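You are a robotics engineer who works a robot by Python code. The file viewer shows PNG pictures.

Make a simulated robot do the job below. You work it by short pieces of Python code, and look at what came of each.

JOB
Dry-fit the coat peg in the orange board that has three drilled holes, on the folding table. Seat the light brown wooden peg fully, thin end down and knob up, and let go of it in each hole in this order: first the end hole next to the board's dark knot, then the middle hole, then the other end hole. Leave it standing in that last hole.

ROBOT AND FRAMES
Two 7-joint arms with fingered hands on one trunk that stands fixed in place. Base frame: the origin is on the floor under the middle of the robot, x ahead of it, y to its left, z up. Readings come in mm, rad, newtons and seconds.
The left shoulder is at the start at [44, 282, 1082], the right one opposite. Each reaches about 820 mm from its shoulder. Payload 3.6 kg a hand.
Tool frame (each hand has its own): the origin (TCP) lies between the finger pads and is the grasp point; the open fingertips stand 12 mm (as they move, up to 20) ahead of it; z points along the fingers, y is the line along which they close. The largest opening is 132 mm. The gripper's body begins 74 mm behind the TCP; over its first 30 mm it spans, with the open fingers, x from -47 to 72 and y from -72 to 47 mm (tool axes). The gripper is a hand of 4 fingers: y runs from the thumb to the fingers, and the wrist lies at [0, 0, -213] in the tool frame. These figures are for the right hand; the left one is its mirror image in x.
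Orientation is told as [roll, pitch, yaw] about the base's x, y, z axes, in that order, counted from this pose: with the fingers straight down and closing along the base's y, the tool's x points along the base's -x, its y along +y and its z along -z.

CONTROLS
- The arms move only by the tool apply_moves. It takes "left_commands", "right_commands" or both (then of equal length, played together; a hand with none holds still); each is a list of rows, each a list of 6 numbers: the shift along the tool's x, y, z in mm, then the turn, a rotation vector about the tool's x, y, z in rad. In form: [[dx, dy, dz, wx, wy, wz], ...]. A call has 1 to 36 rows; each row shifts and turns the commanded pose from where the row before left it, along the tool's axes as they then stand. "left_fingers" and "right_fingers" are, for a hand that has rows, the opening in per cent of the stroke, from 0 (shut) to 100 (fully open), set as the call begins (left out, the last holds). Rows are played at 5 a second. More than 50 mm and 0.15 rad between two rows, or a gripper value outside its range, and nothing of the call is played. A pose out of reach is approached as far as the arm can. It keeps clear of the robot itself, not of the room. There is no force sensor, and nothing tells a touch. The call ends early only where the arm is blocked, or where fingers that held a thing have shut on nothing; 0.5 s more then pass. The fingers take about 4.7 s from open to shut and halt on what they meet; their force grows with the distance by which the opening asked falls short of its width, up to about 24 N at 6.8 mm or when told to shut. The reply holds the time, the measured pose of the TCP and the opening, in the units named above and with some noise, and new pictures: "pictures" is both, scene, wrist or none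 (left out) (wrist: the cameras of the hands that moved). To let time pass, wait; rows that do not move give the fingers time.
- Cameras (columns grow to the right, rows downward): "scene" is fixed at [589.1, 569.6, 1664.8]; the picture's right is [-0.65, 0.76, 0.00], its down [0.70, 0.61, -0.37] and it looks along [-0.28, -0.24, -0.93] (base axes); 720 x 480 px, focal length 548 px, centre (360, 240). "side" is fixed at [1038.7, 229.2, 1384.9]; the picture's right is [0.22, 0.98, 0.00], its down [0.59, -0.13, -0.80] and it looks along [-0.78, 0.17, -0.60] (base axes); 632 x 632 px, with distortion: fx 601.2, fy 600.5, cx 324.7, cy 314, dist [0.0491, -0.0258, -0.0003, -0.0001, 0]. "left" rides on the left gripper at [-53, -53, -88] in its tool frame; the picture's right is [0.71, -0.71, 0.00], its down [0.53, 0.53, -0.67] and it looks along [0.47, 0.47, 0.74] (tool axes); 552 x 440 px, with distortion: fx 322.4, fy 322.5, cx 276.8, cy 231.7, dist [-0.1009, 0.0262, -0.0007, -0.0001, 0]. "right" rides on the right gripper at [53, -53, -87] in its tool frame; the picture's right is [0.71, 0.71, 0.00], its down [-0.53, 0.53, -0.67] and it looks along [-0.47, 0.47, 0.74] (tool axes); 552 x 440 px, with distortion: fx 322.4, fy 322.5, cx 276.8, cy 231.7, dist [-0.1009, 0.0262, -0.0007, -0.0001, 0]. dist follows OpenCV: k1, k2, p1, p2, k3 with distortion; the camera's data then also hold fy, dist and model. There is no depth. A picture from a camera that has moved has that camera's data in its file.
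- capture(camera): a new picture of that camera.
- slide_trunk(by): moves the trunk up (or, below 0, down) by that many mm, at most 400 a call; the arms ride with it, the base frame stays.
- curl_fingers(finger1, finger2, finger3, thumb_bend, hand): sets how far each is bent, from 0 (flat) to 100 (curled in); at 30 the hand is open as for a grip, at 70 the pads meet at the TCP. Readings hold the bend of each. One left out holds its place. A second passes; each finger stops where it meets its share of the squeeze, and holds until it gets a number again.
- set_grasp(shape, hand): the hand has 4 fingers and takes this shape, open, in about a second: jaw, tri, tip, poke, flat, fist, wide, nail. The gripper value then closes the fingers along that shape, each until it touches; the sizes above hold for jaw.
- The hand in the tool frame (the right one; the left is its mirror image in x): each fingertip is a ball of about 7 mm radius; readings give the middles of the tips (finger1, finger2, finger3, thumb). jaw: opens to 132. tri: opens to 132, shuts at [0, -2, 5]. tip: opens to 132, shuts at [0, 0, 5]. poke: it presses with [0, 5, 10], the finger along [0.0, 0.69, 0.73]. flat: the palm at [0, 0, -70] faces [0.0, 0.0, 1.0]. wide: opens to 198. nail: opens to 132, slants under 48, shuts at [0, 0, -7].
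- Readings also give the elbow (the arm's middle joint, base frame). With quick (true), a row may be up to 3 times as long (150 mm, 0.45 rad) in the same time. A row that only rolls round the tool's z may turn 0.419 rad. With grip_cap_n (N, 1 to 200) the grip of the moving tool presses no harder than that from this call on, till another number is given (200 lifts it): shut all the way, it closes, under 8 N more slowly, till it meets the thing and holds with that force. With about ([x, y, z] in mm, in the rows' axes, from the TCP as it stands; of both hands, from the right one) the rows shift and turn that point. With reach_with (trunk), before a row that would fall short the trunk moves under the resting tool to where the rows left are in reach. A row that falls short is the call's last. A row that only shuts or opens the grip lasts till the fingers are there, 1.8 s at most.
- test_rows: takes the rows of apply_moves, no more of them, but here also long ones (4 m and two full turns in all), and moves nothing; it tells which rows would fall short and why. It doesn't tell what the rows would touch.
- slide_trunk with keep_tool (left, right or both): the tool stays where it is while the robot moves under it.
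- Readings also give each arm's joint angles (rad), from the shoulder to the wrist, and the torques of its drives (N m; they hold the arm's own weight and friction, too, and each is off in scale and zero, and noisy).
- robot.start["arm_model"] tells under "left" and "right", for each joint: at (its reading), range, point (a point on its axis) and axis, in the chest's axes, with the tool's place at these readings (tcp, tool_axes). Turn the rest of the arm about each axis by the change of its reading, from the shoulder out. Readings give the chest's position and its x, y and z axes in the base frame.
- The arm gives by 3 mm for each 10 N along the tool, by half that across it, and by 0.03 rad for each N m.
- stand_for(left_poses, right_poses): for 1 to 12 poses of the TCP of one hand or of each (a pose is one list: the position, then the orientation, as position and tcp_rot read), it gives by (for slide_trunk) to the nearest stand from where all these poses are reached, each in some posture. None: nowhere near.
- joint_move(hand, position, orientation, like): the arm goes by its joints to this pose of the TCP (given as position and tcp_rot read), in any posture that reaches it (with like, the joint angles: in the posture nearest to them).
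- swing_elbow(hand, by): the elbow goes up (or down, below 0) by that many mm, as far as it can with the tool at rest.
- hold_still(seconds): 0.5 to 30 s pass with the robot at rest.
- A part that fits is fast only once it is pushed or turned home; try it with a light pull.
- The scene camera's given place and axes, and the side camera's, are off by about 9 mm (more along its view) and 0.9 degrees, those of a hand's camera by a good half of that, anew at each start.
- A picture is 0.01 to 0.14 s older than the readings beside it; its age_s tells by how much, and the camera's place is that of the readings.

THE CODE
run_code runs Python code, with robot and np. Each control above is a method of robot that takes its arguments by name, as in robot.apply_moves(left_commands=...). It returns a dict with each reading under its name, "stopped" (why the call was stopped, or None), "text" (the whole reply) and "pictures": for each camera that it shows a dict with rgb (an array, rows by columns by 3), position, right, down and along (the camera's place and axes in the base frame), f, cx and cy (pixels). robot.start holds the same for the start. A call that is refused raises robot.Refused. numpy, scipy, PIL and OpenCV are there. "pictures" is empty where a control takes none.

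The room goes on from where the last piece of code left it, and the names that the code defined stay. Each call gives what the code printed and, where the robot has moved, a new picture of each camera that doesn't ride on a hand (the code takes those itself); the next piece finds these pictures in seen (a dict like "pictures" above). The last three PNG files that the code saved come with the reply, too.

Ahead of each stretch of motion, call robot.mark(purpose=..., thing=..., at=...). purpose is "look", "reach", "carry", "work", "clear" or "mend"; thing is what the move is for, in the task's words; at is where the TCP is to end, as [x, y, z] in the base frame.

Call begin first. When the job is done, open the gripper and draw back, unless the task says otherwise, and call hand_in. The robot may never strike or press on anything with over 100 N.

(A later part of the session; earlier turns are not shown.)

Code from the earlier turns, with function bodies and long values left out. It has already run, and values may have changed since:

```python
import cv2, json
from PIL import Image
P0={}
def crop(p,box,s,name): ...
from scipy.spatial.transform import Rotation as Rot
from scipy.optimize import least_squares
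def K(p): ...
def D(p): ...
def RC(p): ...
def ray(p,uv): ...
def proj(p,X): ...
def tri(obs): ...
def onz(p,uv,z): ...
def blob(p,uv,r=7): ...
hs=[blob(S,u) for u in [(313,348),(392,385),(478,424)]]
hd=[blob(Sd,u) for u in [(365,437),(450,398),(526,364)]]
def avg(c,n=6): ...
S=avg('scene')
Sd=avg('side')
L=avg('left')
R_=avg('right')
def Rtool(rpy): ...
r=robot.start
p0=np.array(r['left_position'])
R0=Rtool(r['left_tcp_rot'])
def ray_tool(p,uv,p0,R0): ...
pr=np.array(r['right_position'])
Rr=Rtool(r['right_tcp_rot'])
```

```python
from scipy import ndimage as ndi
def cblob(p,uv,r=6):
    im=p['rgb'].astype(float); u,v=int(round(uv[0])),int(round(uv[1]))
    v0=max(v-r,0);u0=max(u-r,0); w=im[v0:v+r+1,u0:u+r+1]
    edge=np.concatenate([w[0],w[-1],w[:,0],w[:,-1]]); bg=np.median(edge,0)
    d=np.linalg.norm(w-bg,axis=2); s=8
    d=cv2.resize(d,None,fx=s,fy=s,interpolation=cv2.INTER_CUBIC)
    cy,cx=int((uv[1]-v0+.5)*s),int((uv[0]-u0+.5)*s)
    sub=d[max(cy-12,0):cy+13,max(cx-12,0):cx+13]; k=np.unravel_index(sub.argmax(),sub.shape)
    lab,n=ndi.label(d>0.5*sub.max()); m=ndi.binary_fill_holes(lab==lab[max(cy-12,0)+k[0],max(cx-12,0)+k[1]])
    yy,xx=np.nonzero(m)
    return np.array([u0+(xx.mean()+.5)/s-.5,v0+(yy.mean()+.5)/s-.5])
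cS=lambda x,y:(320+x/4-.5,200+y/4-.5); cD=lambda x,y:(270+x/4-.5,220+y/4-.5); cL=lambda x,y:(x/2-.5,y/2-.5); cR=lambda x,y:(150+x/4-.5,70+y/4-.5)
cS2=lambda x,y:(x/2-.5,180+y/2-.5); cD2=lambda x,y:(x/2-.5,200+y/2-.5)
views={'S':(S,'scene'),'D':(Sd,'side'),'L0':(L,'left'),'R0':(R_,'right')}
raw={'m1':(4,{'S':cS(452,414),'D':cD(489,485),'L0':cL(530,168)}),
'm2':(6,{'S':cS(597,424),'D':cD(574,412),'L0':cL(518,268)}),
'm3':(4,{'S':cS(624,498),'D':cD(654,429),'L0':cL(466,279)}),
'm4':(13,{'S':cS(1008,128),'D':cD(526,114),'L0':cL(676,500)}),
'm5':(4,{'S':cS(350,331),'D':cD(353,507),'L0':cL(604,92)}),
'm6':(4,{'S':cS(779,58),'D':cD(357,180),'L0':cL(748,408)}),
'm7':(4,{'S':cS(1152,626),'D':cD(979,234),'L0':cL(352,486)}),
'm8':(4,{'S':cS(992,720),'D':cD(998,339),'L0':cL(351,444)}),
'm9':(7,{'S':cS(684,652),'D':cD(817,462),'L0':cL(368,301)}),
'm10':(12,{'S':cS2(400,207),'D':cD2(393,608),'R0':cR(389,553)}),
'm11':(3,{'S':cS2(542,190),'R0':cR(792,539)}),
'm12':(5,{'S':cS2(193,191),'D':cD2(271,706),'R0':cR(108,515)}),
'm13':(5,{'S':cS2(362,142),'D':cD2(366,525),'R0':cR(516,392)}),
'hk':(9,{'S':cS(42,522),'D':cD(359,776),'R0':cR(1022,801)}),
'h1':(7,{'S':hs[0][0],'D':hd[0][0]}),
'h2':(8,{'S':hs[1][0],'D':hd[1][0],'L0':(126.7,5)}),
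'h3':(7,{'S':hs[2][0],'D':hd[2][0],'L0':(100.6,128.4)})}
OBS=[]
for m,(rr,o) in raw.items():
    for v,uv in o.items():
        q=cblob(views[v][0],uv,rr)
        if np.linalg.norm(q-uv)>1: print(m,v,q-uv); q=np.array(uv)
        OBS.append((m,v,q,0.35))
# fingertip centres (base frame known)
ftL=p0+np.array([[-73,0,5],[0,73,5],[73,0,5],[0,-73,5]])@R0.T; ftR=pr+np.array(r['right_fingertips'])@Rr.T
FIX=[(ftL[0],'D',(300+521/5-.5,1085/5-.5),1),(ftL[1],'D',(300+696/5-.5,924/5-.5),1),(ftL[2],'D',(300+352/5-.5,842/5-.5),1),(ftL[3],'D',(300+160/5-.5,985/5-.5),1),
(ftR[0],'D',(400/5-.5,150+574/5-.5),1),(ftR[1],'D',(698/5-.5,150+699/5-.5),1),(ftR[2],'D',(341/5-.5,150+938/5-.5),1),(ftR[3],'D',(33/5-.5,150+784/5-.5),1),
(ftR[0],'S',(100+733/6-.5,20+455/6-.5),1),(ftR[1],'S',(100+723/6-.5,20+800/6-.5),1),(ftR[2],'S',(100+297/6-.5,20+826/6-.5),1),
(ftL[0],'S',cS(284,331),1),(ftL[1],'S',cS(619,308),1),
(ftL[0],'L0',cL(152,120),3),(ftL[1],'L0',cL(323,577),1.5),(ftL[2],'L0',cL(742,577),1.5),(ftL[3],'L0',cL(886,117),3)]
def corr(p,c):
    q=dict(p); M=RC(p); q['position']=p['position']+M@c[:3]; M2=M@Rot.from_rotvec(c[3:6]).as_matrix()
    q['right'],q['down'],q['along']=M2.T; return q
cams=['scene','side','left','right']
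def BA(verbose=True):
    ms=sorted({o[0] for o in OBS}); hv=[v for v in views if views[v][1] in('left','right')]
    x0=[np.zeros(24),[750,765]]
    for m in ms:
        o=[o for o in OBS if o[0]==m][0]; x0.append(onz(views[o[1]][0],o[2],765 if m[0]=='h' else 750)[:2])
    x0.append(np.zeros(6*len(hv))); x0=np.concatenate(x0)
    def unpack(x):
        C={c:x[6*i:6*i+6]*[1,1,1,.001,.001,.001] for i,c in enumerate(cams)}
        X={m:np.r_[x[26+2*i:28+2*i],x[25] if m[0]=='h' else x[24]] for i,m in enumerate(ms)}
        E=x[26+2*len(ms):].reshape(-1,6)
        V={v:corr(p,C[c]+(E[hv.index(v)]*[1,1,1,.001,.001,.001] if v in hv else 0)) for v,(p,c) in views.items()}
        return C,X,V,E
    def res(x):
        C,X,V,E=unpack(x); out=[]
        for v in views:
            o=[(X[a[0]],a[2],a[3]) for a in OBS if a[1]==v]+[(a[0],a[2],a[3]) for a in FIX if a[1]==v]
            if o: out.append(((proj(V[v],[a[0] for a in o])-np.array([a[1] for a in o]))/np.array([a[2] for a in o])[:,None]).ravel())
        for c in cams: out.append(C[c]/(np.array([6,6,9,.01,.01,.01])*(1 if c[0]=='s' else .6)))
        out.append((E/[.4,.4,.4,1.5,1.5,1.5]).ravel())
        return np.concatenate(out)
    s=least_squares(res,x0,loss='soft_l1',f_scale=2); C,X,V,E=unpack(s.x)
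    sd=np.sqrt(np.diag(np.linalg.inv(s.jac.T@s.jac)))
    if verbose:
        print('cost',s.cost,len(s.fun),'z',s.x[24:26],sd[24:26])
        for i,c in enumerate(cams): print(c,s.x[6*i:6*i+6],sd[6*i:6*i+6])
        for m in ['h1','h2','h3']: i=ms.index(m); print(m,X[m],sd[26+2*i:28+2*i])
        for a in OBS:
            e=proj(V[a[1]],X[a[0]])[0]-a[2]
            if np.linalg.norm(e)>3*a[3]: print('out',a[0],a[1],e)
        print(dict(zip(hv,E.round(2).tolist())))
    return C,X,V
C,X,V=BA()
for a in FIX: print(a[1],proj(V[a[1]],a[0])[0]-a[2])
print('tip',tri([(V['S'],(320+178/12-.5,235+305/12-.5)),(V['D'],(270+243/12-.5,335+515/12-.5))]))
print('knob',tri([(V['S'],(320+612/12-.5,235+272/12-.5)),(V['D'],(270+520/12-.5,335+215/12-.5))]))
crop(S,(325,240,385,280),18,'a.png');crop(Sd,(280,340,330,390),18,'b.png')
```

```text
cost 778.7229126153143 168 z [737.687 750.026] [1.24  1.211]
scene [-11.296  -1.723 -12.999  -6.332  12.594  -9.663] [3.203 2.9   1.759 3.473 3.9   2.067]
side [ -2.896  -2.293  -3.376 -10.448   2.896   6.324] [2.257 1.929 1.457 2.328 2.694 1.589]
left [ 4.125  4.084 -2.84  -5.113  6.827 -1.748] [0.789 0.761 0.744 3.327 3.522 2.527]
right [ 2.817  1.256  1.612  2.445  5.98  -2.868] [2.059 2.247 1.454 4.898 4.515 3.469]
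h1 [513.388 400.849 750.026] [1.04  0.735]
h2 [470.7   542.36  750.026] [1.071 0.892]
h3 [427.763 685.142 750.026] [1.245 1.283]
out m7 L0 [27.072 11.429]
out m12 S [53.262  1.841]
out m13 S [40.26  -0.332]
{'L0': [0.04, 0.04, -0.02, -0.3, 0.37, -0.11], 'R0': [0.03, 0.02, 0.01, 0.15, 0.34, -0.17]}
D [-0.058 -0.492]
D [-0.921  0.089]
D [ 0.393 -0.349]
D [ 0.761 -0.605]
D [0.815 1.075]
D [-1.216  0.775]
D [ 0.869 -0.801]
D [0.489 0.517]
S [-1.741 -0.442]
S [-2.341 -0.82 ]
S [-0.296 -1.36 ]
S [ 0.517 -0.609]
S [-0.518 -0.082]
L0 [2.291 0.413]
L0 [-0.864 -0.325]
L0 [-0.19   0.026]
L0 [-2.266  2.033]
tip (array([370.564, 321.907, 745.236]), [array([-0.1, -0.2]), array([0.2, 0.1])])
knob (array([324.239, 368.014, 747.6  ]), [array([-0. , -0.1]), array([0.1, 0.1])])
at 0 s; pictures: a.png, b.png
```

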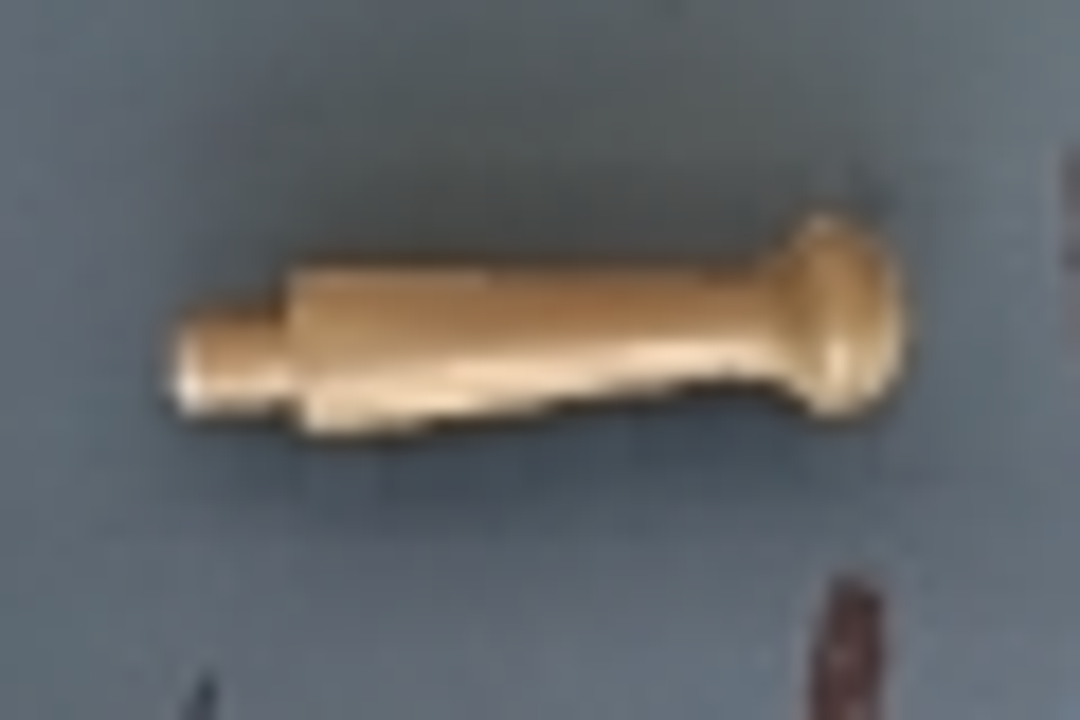

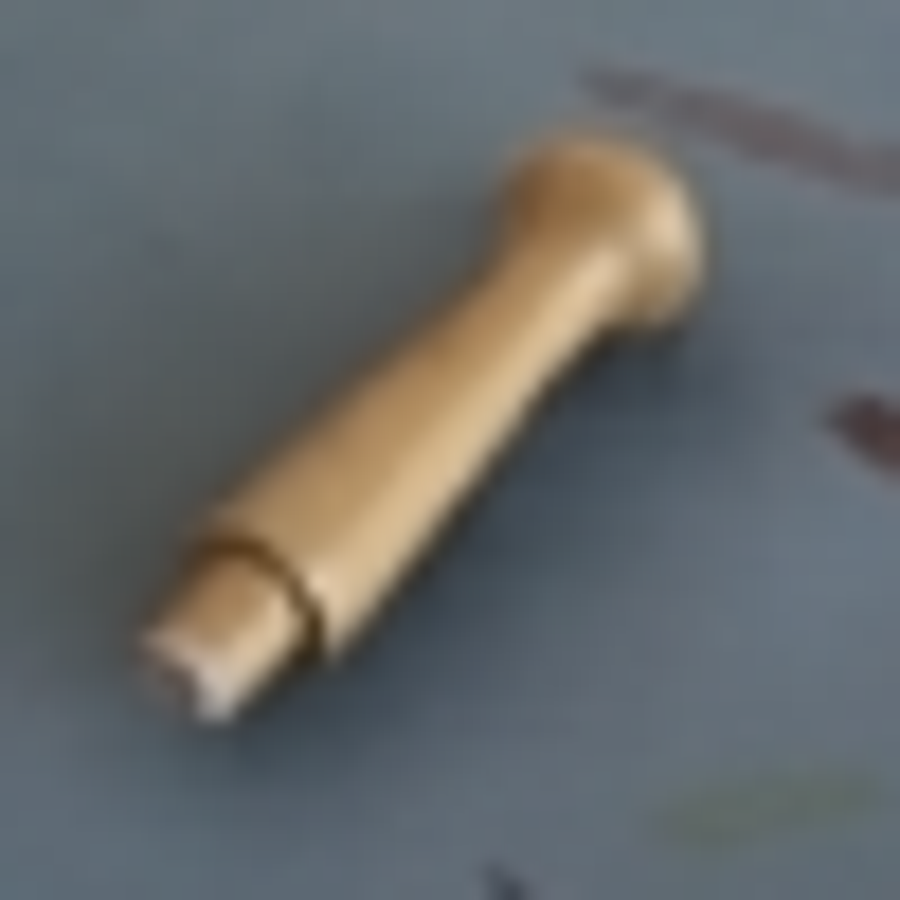

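```python
OBS=[o for o in OBS if (o[0],o[1]) not in [('m7','L0'),('m12','S'),('m13','S')]]
C,X,V=BA()
tip=tri([(V['S'],(325+176/18-.5,240+367/18-.5)),(V['D'],(280+185/18-.5,340+678/18-.5))])[0]
knob=tri([(V['S'],(325+830/18-.5,240+318/18-.5)),(V['D'],(280+603/18-.5,340+232/18-.5))])[0]
print(tip,knob,np.linalg.norm(tip-knob))
# profile from scene camera
dpeg=(tip-knob)/np.linalg.norm(tip-knob); lat=np.cross([0,0,1],dpeg);lat/=np.linalg.norm(lat)
im=S['rgb'].astype(float); ch=im[...,0]-im[...,2]*0.6
for s in np.arange(-2,76,3):
    t=np.arange(-16,16,.1); uv=proj(V['S'],tip-dpeg*s+t[:,None]*lat)
    v=ndi.map_coordinates(ch,[uv[:,1],uv[:,0]],order=1); m=v>(np.median(np.r_[v[:30],v[-30:]])+120)/2
    print(s,round(m.sum()*.1,1),round(t[m].mean(),1) if m.any() else None,end=' | ')
U=np.array([1,-1,0])/2**.5; W=np.array([-1,-1,0])/2**.5; Z=np.array([0,0,1.])
def frame(z,u):
    z=np.array(z,float);z/=np.linalg.norm(z);u=np.array(u,float);u-=z*(u@z);u/=np.linalg.norm(u)
    return np.stack([u,np.cross(z,u),z],1)@np.stack([U,np.cross(Z,U),Z],1).T
def rpy(R): return Rot.from_matrix(R@np.diag([-1.,1,-1])).as_euler('xyz')
dh=dpeg*[1,1,0];dh/=np.linalg.norm(dh); th=np.radians(43)
Rg=frame(dh*np.sin(th)-Z*np.cos(th),dh)
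print('\ncam side',Rg@W)
pin=np.array([0,0,8.5])-13.3*U
pg=tip-dpeg*48-Rg@pin; print('pg',pg,rpy(Rg))
def Rins(az,el=45):
    a=np.radians(az);e=np.radians(el)
    return frame([-np.cos(a)*np.cos(e),-np.sin(a)*np.cos(e),-np.sin(e)],-Z)
def rows_from(poses,p,R):
    out=[]
    for q,Q in poses:
        out.append(np.r_[R.T@(q-p),Rot.from_matrix(R.T@Q).as_rotvec()].tolist());p,R=q,Q
    return out
def sm(t): t=np.clip(t,0,1); return t*t*(3-2*t)
def path(p,R,q,Q,n,ctrl=(),rw=(0,1)):
    rv=Rot.from_matrix(R.T@Q).as_rotvec();out=[]
    for i in range(1,n+1):
        t=sm(i/n); P=[np.array(a,float) for a in (p,*ctrl,q)]
        while len(P)>1: P=[a*(1-t)+b*t for a,b in zip(P,P[1:])]
        out.append((P[0],R@Rot.from_rotvec(rv*sm((i/n-rw[0])/(rw[1]-rw[0]))).as_matrix()))
    return out
pc=p0.copy();Rc=Rtool([0,0,0])
for az in (210,230):
    ps=[(pg+[0,0,50],Rg),(pg,Rg),(pg+[0,0,60],Rg)]
    for h in ['h1','h2','h3']: ps+=[(X[h]+[0,0,70],Rins(az)),(X[h]+[0,0,30],Rins(az)),(X[h]+[0,0,70],Rins(az))]
    print(robot.test_rows(left_commands=rows_from(ps,pc,Rc))['text'])
```

```text
cost 16.846013043689368 162 z [738.836 751.398] [1.21  1.173]
scene [ -5.633  -2.431 -13.759  -7.045   5.012  -8.32 ] [2.783 2.886 1.717 3.461 3.361 1.962]
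side [ -2.372  -2.847  -2.079 -11.34    2.121   6.44 ] [2.147 1.873 1.413 2.242 2.563 1.563]
left [ 4.408  4.889 -3.064 -0.192  4.749 -1.299] [0.789 0.744 0.749 3.093 3.396 2.489]
right [ 2.712  0.905  3.373 -0.73   5.145 -2.94 ] [1.978 2.201 1.379 4.766 4.377 3.379]
h1 [514.586 400.126 751.398] [0.983 0.716]
h2 [472.003 541.161 751.398] [1.012 0.864]
h3 [429.229 683.482 751.398] [1.181 1.228]
{'L0': [0.05, 0.05, -0.02, -0.01, 0.28, -0.08], 'R0': [0.03, 0.01, 0.02, -0.05, 0.3, -0.18]}
[372.612 321.282 747.782] [326.005 367.432 749.165] 65.60449798858821
-2 0.0 None | 1 7.4 0.5 | 4 9.3 0.1 | 7 9.4 0.1 | 10 9.3 -0.0 | 13 15.8 -0.5 | 16 16.9 -0.4 | 19 16.7 -0.3 | 22 16.3 -0.2 | 25 15.6 -0.3 | 28 15.3 -0.2 | 31 14.8 -0.1 | 34 14.1 0.1 | 37 13.2 -0.1 | 40 12.8 -0.1 | 43 12.4 -0.1 | 46 12.0 -0.1 | 49 11.4 -0.1 | 52 10.9 -0.1 | 55 10.4 0.1 | 58 11.0 0.3 | 61 13.3 0.4 | 64 18.2 0.3 | 67 18.4 0.1 | 70 14.6 0.5 | 73 0.0 None | 
cam side [ 0.704  0.711 -0.   ]
pg [341.305 352.283 764.081] [-0.583  0.503  1.422]
every row is in reach
left fingertips at the last pose, as now bent (base frame): [[489.0, 658.0, 855.0], [438.0, 748.0, 855.0], [374.0, 711.0, 782.0], [426.0, 622.0, 782.0]]
every row is in reach
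left fingertips at the last pose, as now bent (base frame): [[494.0, 681.0, 855.0], [415.0, 747.0, 855.0], [368.0, 691.0, 782.0], [447.0, 625.0, 782.0]]
at 0 s; pictures: scene, side
```

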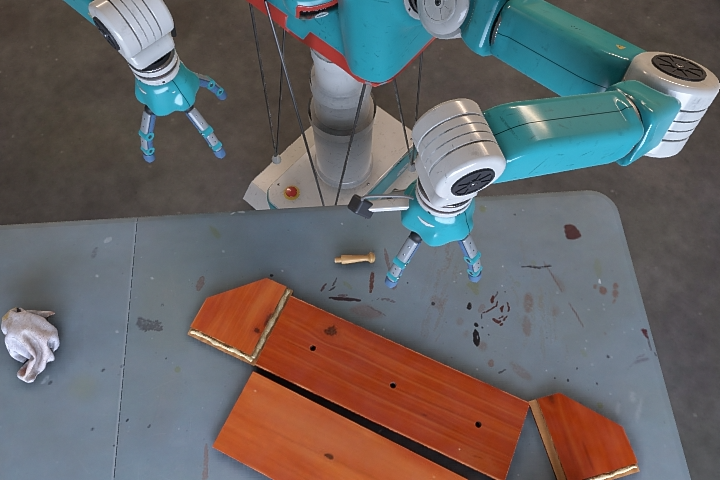

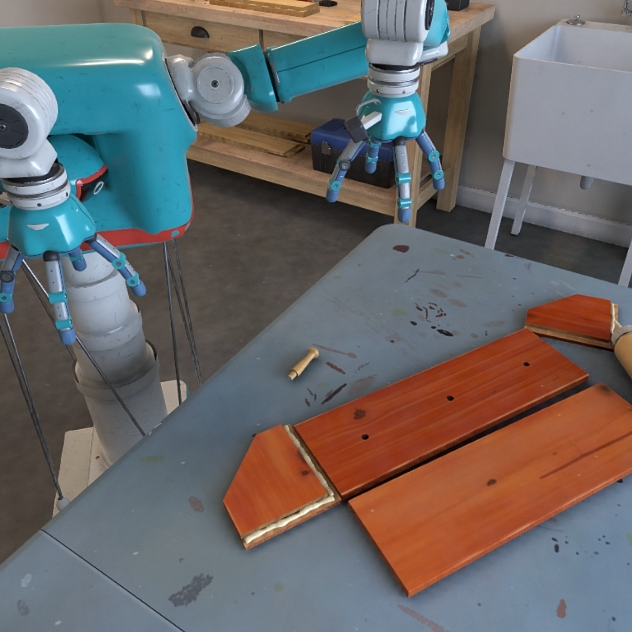

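```python
LOG=[]
def show(r):
    global last,pm,Rm
    last=r; pm=np.array(r['left_position']);Rm=Rtool(r['left_tcp_rot'])
    LOG.append((pc.copy(),Rc.copy(),{k:v for k,v in r.items() if k!='pictures'}))
    print('stopped',r['stopped'],'t',r['clock'],'pos',pm,'err',(pm-pc).round(2),'rot err',Rot.from_matrix(Rm@Rc.T).as_rotvec())
    for k in ['left_finger_gap','left_bend','left_fingertips','left_joint angles','left_joint torques','left_elbow','chest position']: print(' ',k,r.get(k))
def go(poses,**kw):
    global pc,Rc
    rows=rows_from(poses,pc,Rc)
    r=robot.apply_moves(left_commands=rows,**kw)
    pc,Rc=np.array(poses[-1][0]),np.array(poses[-1][1]); show(r)
    if r['stopped']: print(r['text'])
    return r
robot.mark(purpose='reach',thing='light brown wooden peg',at=pg.round(1).tolist())
q=pg+[0,0,40]
r=go(path(pc,Rc,q,Rg,22,ctrl=[q+[0,0,90]]),left_fingers=23)
print(r['text'])
L1=avg('left',4);S1=avg('scene',4);D1=avg('side',4)
crop(L1,(0,0,552,440),2,'a.png');crop(D1,(240,260,380,400),7,'b.png');crop(S1,(300,200,440,320),7,'c.png')
```

```text
stopped None t 5.0 pos [342.3 353.1 805.4] err [1.   0.82 1.32] rot err [-0.002  0.002  0.001]
  left_finger_gap 30.4
  left_bend [61.0, 61.0, 61.0, 60.0]
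  left_fingertips [[-22.4, -0.2, 5.2], [0.1, 22.1, 5.3], [21.4, -0.7, 5.1], [0.3, -22.1, 5.1]]
  left_joint angles [-0.026, 1.85, -0.581, 2.325, -1.78, 0.148, 0.719]
  left_joint torques [4.58, 8.45, 4.02, 0.97, 0.05, -0.17, -0.04]
  left_elbow [58.5, 587.1, 1150.2]
  chest position [12.4, 0.2, 1079.0]
clock: 5.0
left_position: [342.3, 353.1, 805.4]
left_tcp_rot: [-0.581, 0.505, 1.424]
left_finger_gap: 30.4
left_shape: jaw
left_bend: [61.0, 61.0, 61.0, 60.0]
left_fingertips: [[-22.4, -0.2, 5.2], [0.1, 22.1, 5.3], [21.4, -0.7, 5.1], [0.3, -22.1, 5.1]]
left_joint angles: [-0.026, 1.85, -0.581, 2.325, -1.78, 0.148, 0.719]
left_joint torques: [4.58, 8.45, 4.02, 0.97, 0.05, -0.17, -0.04]
left_elbow: [58.5, 587.1, 1150.2]
right_position: [413.8, 66.6, 974.6]
right_tcp_rot: [0.0, 0.003, 0.0]
right_finger_gap: 131.7
right_shape: jaw
right_bend: [30.0, 30.0, 30.0, 30.0]
right_fingertips: [[72.1, 0.4, 5.0], [-0.5, 71.6, 4.4], [-71.5, 0.1, 5.0], [-0.1, -73.6, 4.9]]
right_joint angles: [1.676, 0.192, -0.977, 1.353, 1.517, -1.857, -0.091]
right_joint torques: [13.73, 3.05, 3.13, 1.93, 0.2, -0.29, 0.35]
right_elbow: [358.1, -204.4, 1110.9]
left joints allow a turn about the tool's z of: [3.84, -2.443]
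trunk travel left (down, up): [-356.0, 319.0]
chest position: [12.4, 0.2, 1079.0]
chest axes: [[0.9982, 0.0002, -0.0599], [-0.0002, 1.0, 0.0], [0.0599, 0.0001, 0.9982]]
at 5 s; pictures: scene, side, a.png, b.png, c.png
```

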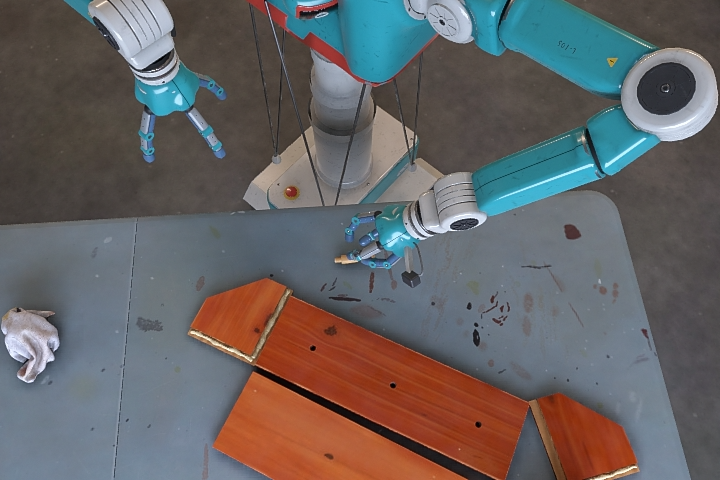

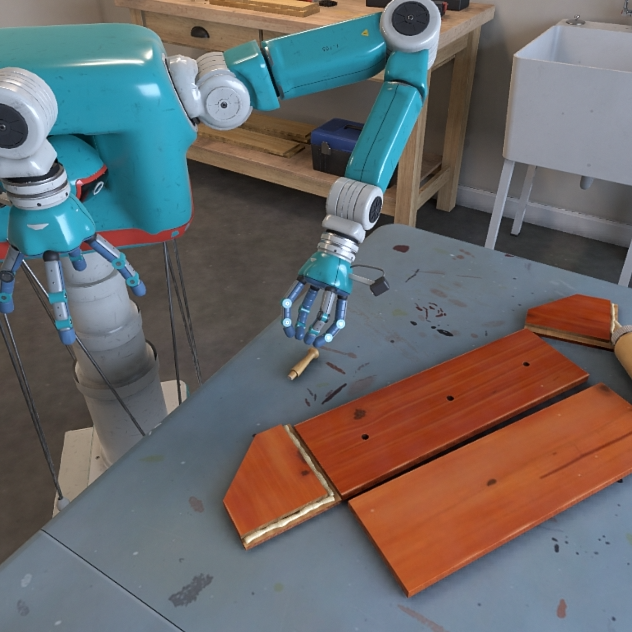

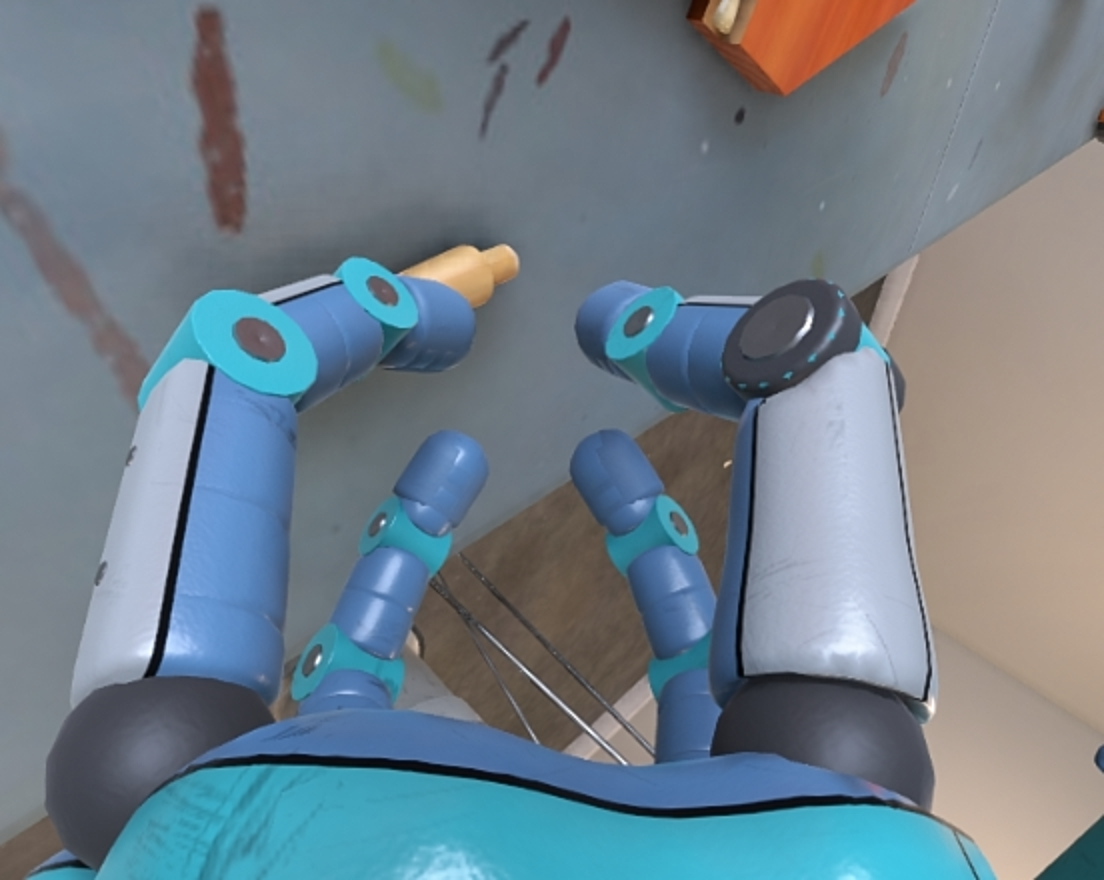

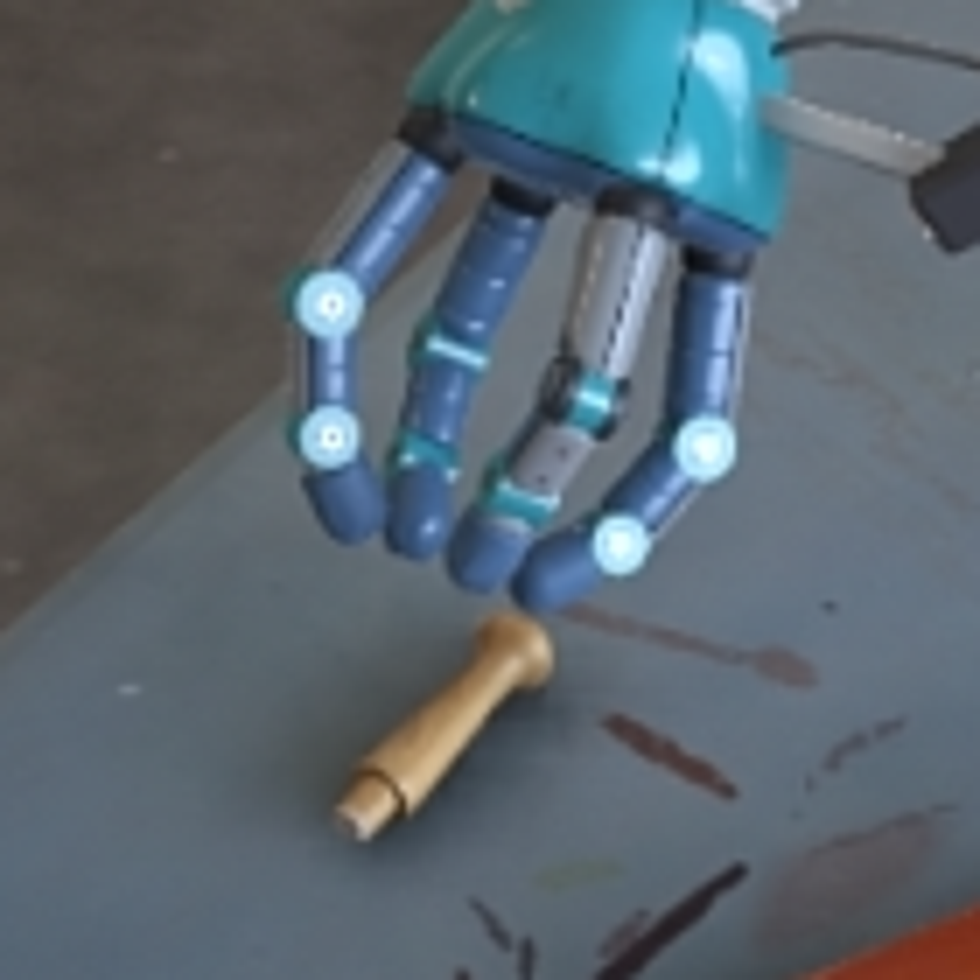

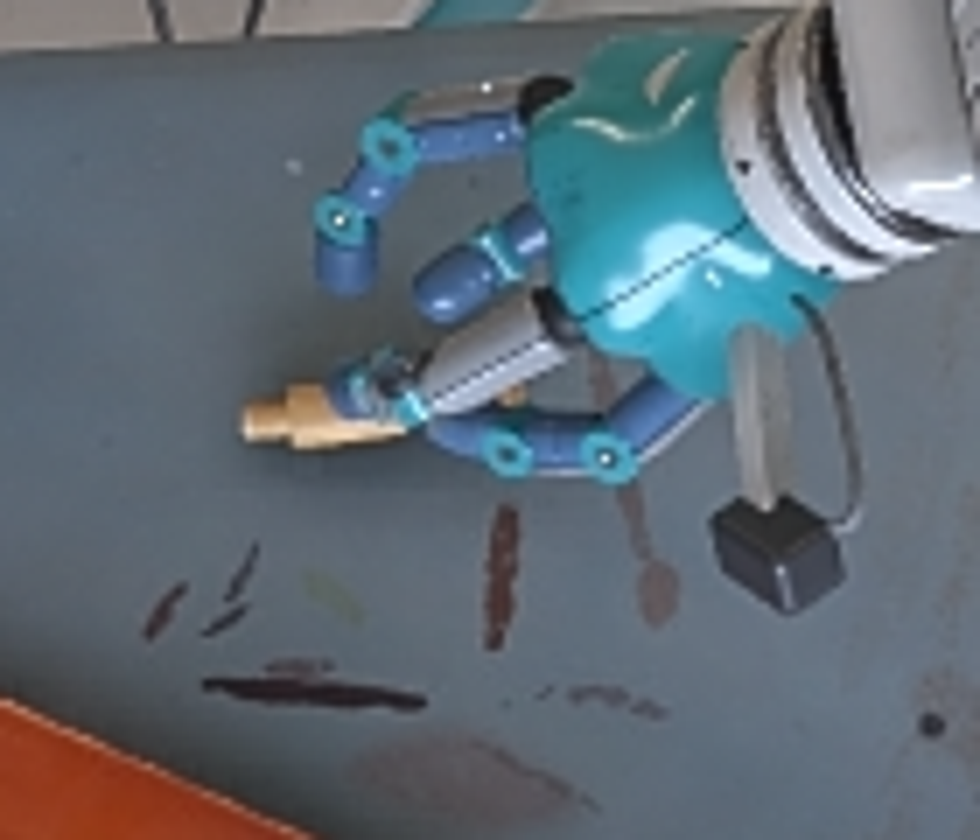

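```python
views['L1']=(L1,'left'); pm1,Rm1=pm.copy(),Rm.copy()
print('cam in tool',Rm.T@(L1['position']-pm),R0.T@(L['position']-p0), Rc.T@(L1['position']-pc))
Lc=corr(L1,C['left'])
for m in ['m10','m11','m13','m12']: print(m,(proj(Lc,X[m])+.5)*2)
ft=pm+np.array(last['left_fingertips'])@Rm.T
print('ft L',(proj(Lc,ft)+.5)*2); print('ft D',(proj(V['D'],ft)+.5-[240,260])*7); print('ft S',(proj(V['S'],ft)+.5-[300,200])*7)
PROF=np.array([(0,3.7),(1,4.75),(12,4.75),(12.01,8.5),(17,8.5),(31,7.4),(46,6),(55,5.3),(59,5.8),(62,7.5),(65.5,9.8),(69,8.5),(71.5,5),(72.5,0)])
def overlay(p,box,s,name,peg=None,balls=(),holes=(),pts=()):
    im=np.array(Image.fromarray(p['rgb']).crop(box).resize(((box[2]-box[0])*s,(box[3]-box[1])*s),Image.BICUBIC))
    def dr(P,col):
        uv=(proj(p,P)+.5-box[:2])*s-.5
        cv2.polylines(im,[np.round(uv*16).astype(np.int32)],False,col,1,cv2.LINE_AA,4)
    def circ(c,n,r):
        a=np.cross(n,[.3,.5,.1]);a/=np.linalg.norm(a);b=np.cross(n,a)/np.linalg.norm(n);t=np.linspace(0,2*np.pi,50)[:,None]
        return c+r*(a*np.cos(t)+b*np.sin(t))
    if peg is not None:
        t,a=peg; l=np.cross(a,t-p['position']);l/=np.linalg.norm(l)
        for sg in(1,-1): dr(t+PROF[:,:1]*a+sg*PROF[:,1:]*l,(0,255,0))
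        for i in (0,1,3,10): dr(circ(t+a*PROF[i,0],a,PROF[i,1]),(0,255,0))
    for b in balls: dr(circ(b,b-p['position'],7),(255,255,0))
    for h in holes: dr(circ(h,Z,5),(0,255,255))
    for b in pts: dr(circ(b,b-p['position'],.7),(255,0,255))
    Image.fromarray(im).save(name)
overlay(Lc,(130,90,370,290),5,'a.png',peg=(tip,-dpeg),balls=ft)
overlay(corr(D1,C['side']),(265,300,355,390),11,'b.png',peg=(tip,-dpeg),balls=ft)
overlay(corr(S1,C['scene']),(325,215,405,280),13,'c.png',peg=(tip,-dpeg),balls=ft)
for nm,uv,ax,val in [('thumb DIP',cL(642,321),0,-7),('thumb PIP',cL(777,327),0,-9),('f1 DIP',cL(382,290),1,-7),('f1 PIP',cL(258,339),1,-8),('f2 DIP',cL(378,525),0,-7),('f3 DIP',cL(679,523),1,-7)]:
    o,d=ray_tool(Lc,uv,pm,Rm)
    print(nm,[ (o+d*(v-o[ax])/d[ax]).round(1) for v in (val+1,val,val-1)])
```

```text
cam in tool [-53.088 -51.621 -86.373] [-52.66  -53.34  -87.199] [-53.46  -53.169 -87.18 ]
m10 [[894.167  65.244]]
m11 [[740.391 116.626]]
m13 [[822.225 206.486]]
m12 [[949.859  82.85 ]]
ft L [[440.669 330.911]
 [458.749 467.338]
 [612.15  464.279]
 [624.24  334.204]]
ft D [[543.476 569.807]
 [422.774 521.718]
 [365.837 504.2  ]
 [482.333 551.227]]
ft S [[452.173 415.974]
 [441.707 295.959]
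 [350.037 274.264]
 [357.773 390.248]]
thumb DIP [array([ -6. , -29.6,  -7.6]), array([ -7. , -30.1,  -9.6]), array([ -8. , -30.7, -11.6])]
thumb PIP [array([ -8. , -46.5, -32.4]), array([ -9. , -46.6, -33.8]), array([-10. , -46.8, -35.3])]
f1 DIP [array([-36. ,  -6. ,  -6.6]), array([-36.2,  -7. ,  -8.4]), array([-36.5,  -8. , -10.2])]
f1 PIP [array([-46.3,  -7. , -33.4]), array([-46.3,  -8. , -34.6]), array([-46.4,  -9. , -35.9])]
f2 DIP [array([-6. , 38.9, -3.8]), array([-7. , 36.7, -5.8]), array([-8. , 34.6, -7.9])]
f3 DIP [array([34. , -6. , -6.3]), array([32.3, -7. , -8.1]), array([30.5, -8. , -9.9])]
at 5 s; pictures: a.png, b.png, c.png
```

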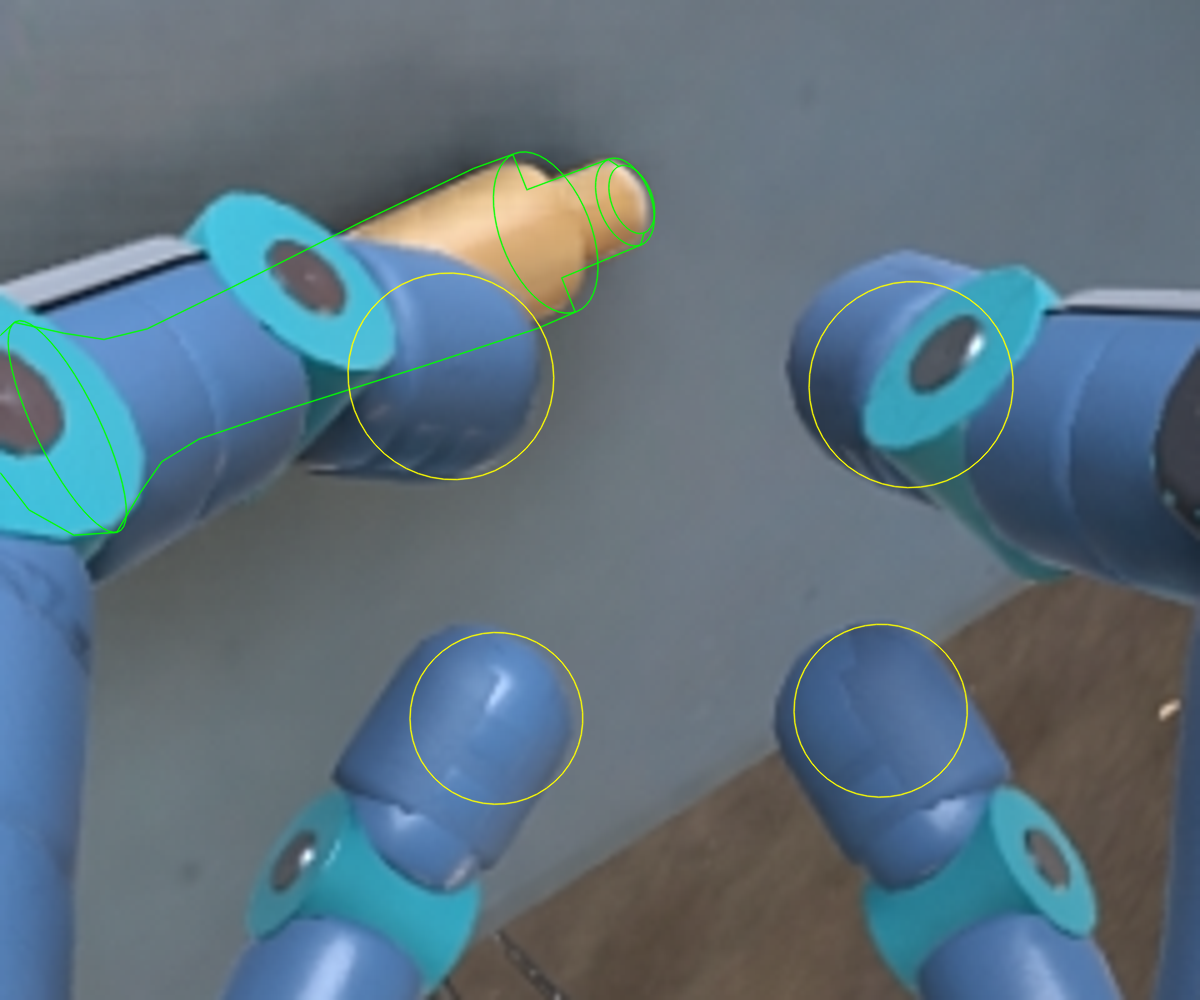

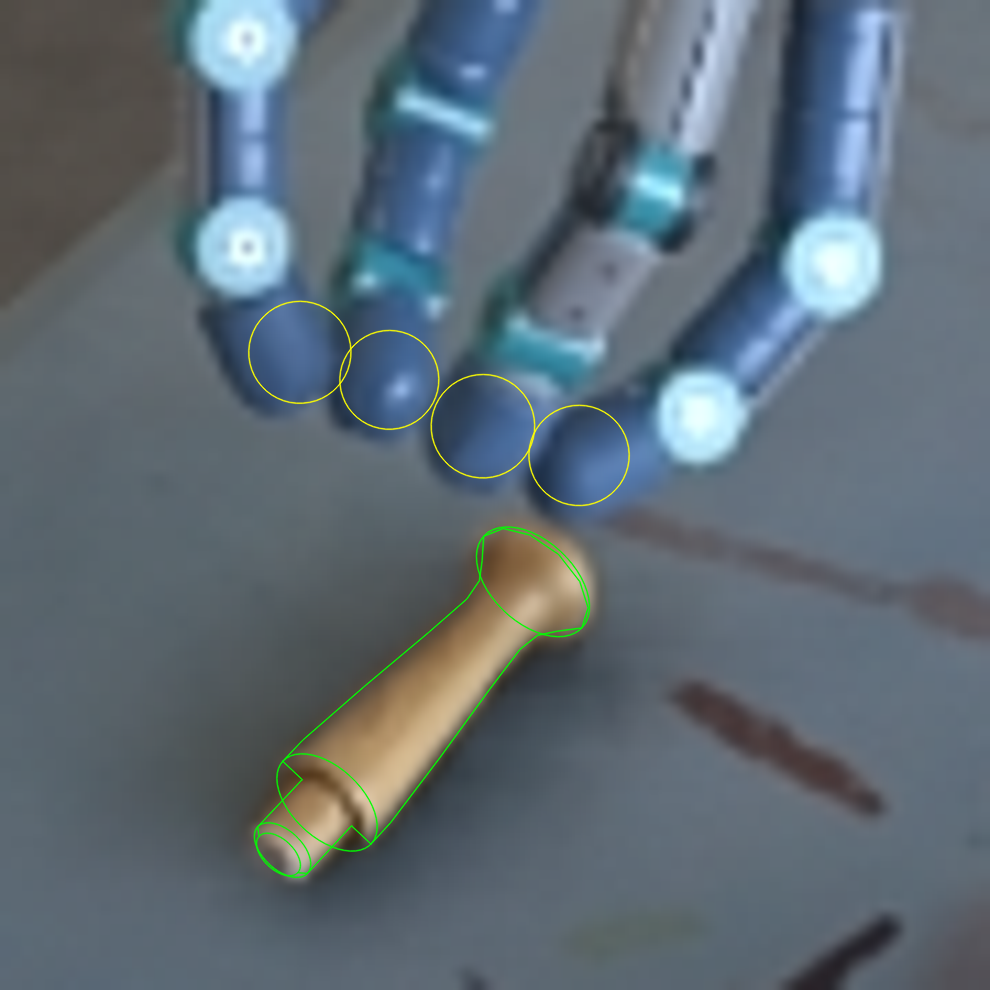

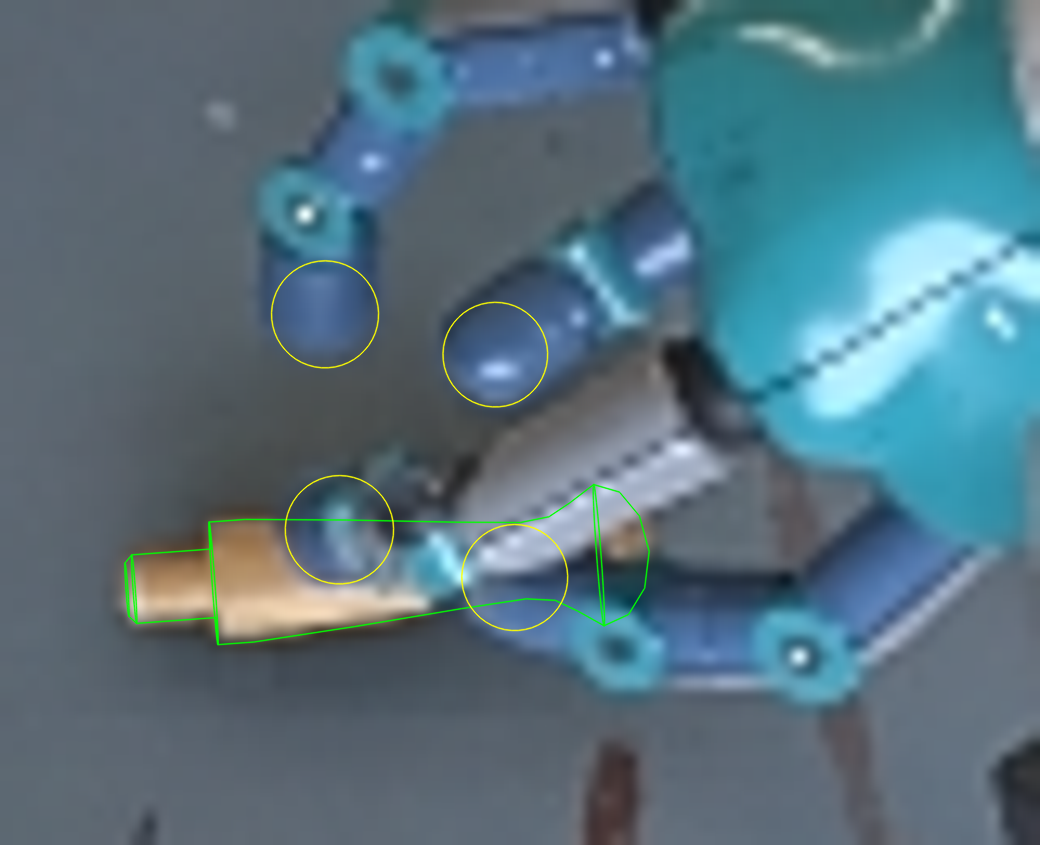

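```python
al=np.array([.4721,.4721,.7445]);al/=np.linalg.norm(al)
RCT=np.stack([U,np.cross(al,U),al],1); PCT=np.array([-53.03,-53.03,-87.5])
def toolpose(p):
    R=RC(p)@RCT.T; return p['position']-R@PCT,R
for p,a,b in((L,p0,Rtool([0,0,0])),(L1,pc,Rc)):
    t,R=toolpose(p); print(t-a,Rot.from_matrix(R@b.T).as_rotvec())
t0,Rt0=toolpose(L);t1,Rt1=toolpose(L1)
FIX=[((t0+Rt0@(R0.T@(a[0]-p0))) if np.linalg.norm(a[0]-p0)<100 else a[0],)+a[1:] for a in FIX]
f1=t1+np.array([[-22,0,5.1],[0,22,5.1],[22,0,5.1],[0,-22,5.1]])@Rt1.T
FIX+=[(f1[1],'L1',(130+481/5-.5,90+712/5-.5),1),(f1[2],'L1',(130+865/5-.5,90+713/5-.5),1),(f1[0],'L1',(130+428/5-.5,90+362/5-.5),2),(f1[3],'L1',(130+897/5-.5,90+365/5-.5),2),
(f1[0],'D',(265+582/11-.5,300+468/11-.5),.6),(f1[1],'D',(265+382/11-.5,300+387/11-.5),.6),(f1[2],'D',(265+285/11-.5,300+362/11-.5),.6),(f1[3],'D',(265+480/11-.5,300+438/11-.5),.6),
(f1[1],'S',(325+492/13-.5,215+352/13-.5),.6),(f1[2],'S',(325+320/13-.5,215+305/13-.5),.6)]
for m,uv,rr in[('m11',cL(740,116),7),('m13',cL(822,205),5),('m10',cL(893,64),20)]:
    q=cblob(L1,uv,rr);print(m,q-uv);OBS.append((m,'L1',q if np.linalg.norm(q-uv)<1.5 else np.array(uv),.6))
OBS+=[('m14','L1',cblob(L1,cL(704,147),6),.4),('m14','R0',cblob(R_,cR(857,520),4),.4)]
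OBS+=[('m15','L1',np.array(cL(553,50)),1),('m15','S',np.array((300+165/7-.5,200+611/7-.5)),.4),('m15','D',np.array(cD(150,728)),.4),('m15','R0',np.array(cR(1052,609)),.4)]
C,X,V=BA()
tip,e=tri([(V['S'],(325+176/18-.5,240+367/18-.5)),(V['D'],(280+185/18-.5,340+678/18-.5)),(V['L1'],(130+628/5-.5,90+203/5-.5))])
knob=tri([(V['S'],(325+830/18-.5,240+318/18-.5)),(V['D'],(280+603/18-.5,340+232/18-.5))])[0]
print(tip,e,knob)
dpeg=(tip-knob)/np.linalg.norm(tip-knob)
overlay(V['L1'],(130,90,370,290),5,'a.png',peg=(tip,-dpeg),balls=f1)
```

```text
[-0.347 -0.202 -0.248] [-0.     0.001  0.   ]
[ 0.271  0.119 -0.188] [-0.002  0.002  0.001]
m11 [0.01  0.113]
m13 [0.082 0.422]
m10 [ 0.455 -0.267]
cost 24.34539477758814 206 z [739.266 751.651] [0.494 0.633]
scene [ -5.25   -1.953 -12.777  -6.132   4.809  -8.72 ] [2.344 2.433 1.432 2.657 2.532 1.748]
side [ -2.309  -2.787  -0.93  -10.867   1.787   6.261] [2.013 1.616 1.184 1.811 2.267 1.391]
left [ 4.484  5.362 -2.462  0.109  5.733 -1.244] [0.504 0.494 0.622 2.084 2.368 2.053]
right [ 3.181  0.943  3.33  -0.748  5.182 -3.522] [1.885 1.986 1.198 4.618 4.299 2.813]
h1 [513.967 400.032 751.651] [0.619 0.545]
h2 [471.342 540.927 751.651] [0.616 0.565]
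h3 [428.568 683.006 751.651] [0.79  0.769]
{'L0': [0.1, -0.17, -0.19, 0.15, 0.14, -0.02], 'R0': [0.04, 0.01, 0.02, -0.05, 0.3, -0.21], 'L1': [-0.05, 0.23, 0.17, -0.14, 0.18, -0.06]}
[371.869 321.09  747.967] [array([ 0. , -0.2]), array([-0.1, -0.1]), array([-0.1, -0.9])] [325.603 367.297 749.481]
at 5 s; pictures: a.png
```

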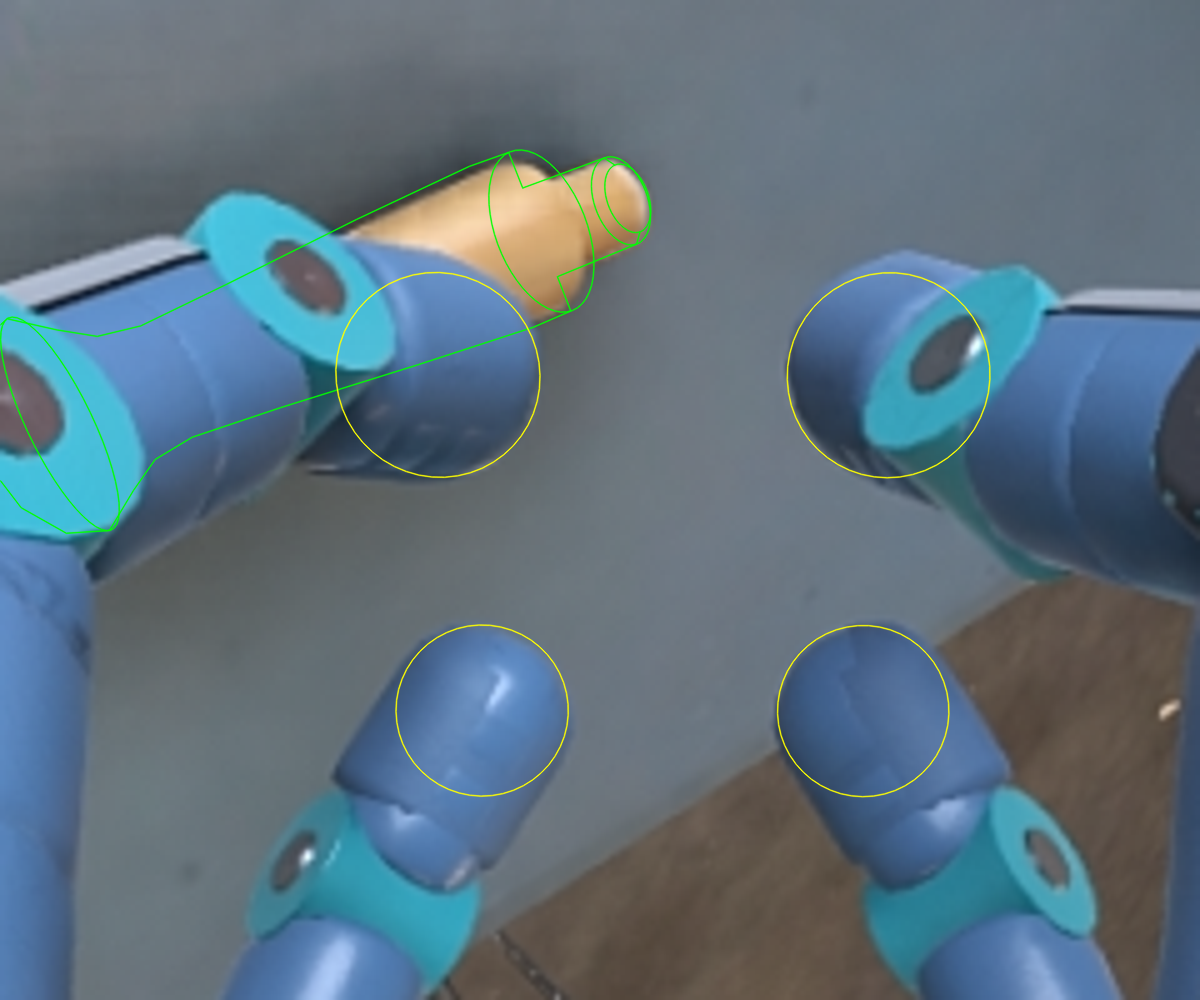

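```python
PROF=np.array([(0,3.6),(1,4.55),(12,4.55),(12.01,8.0),(17,8.0),(31,7.1),(46,5.8),(55,5.2),(59,5.7),(62,7.5),(65.5,9.8),(69,8.8),(71.5,5.5),(72.5,0)])
dh=dpeg*[1,1,0];dh/=np.linalg.norm(dh); th=np.radians(37)
Rg=frame(dh*np.sin(th)-Z*np.cos(th),dh)
pg=tip-dpeg*50-Rg@(5.1*Z-12.5*U)
pg[2]=739.3+7.5-(Rg@(5.1*Z-15.6*U))[2]
pg-=(t1-pc); print(pg,pg+Rg@(5.1*Z-12.5*U))
robot.mark(purpose='reach',thing='light brown wooden peg',at=pg.round(1).tolist())
r=go(path(pc,Rc,pg,Rg,8,ctrl=[pg+[0,0,25],pg+[0,0,10]],rw=(0,.7)))
def look(n=4):
    global Ln,Sn,Dn,Lc,Sc,Dc,tt,Rt,ft
    Ln=avg('left',n);Sn=avg('scene',n);Dn=avg('side',n)
    Lc,Sc,Dc=corr(Ln,C['left']),corr(Sn,C['scene']),corr(Dn,C['side'])
    tt,Rt=toolpose(Ln); ft=tt+np.array(last['left_fingertips'])@Rt.T
    print('tool-cmd',tt-pc,Rot.from_matrix(Rt@Rc.T).as_rotvec())
def three(c,lbox=(130,90,370,290),ls=5,hw=42,**kw):
    overlay(Lc,lbox,ls,'a.png',**kw)
    for p,nm in((Dc,'b.png'),(Sc,'c.png')):
        u,v=proj(p,c)[0].round().astype(int); overlay(p,(u-hw,v-hw,u+hw,v+hw),int(460/hw),nm,**kw)
look(); three(pg,peg=(tip,-dpeg),balls=ft)
```

```text
[341.122 351.409 760.449] [336.23  356.294 748.853]
stopped None t 7.0 pos [342.  351.8 761. ] err [0.88 0.39 0.55] rot err [ 0.    -0.003 -0.001]
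  left_finger_gap 31.3
  left_bend [61.0, 61.0, 61.0, 60.0]
  left_fingertips [[-22.4, -0.2, 5.2], [0.1, 22.1, 5.3], [21.4, -0.7, 5.1], [0.3, -22.1, 5.1]]
  left_joint angles [0.01, 1.648, -0.583, 2.269, -1.955, 0.396, 0.785]
  left_joint torques [3.29, 8.78, 3.97, 2.35, -0.06, 0.08, 0.09]
  left_elbow [59.2, 595.6, 1087.7]
  chest position [12.3, 0.1, 1079.1]
tool-cmd [0.564 0.543 0.186] [ 0.    -0.004 -0.001]
at 7 s; pictures: scene, side, a.png, b.png, c.png
```

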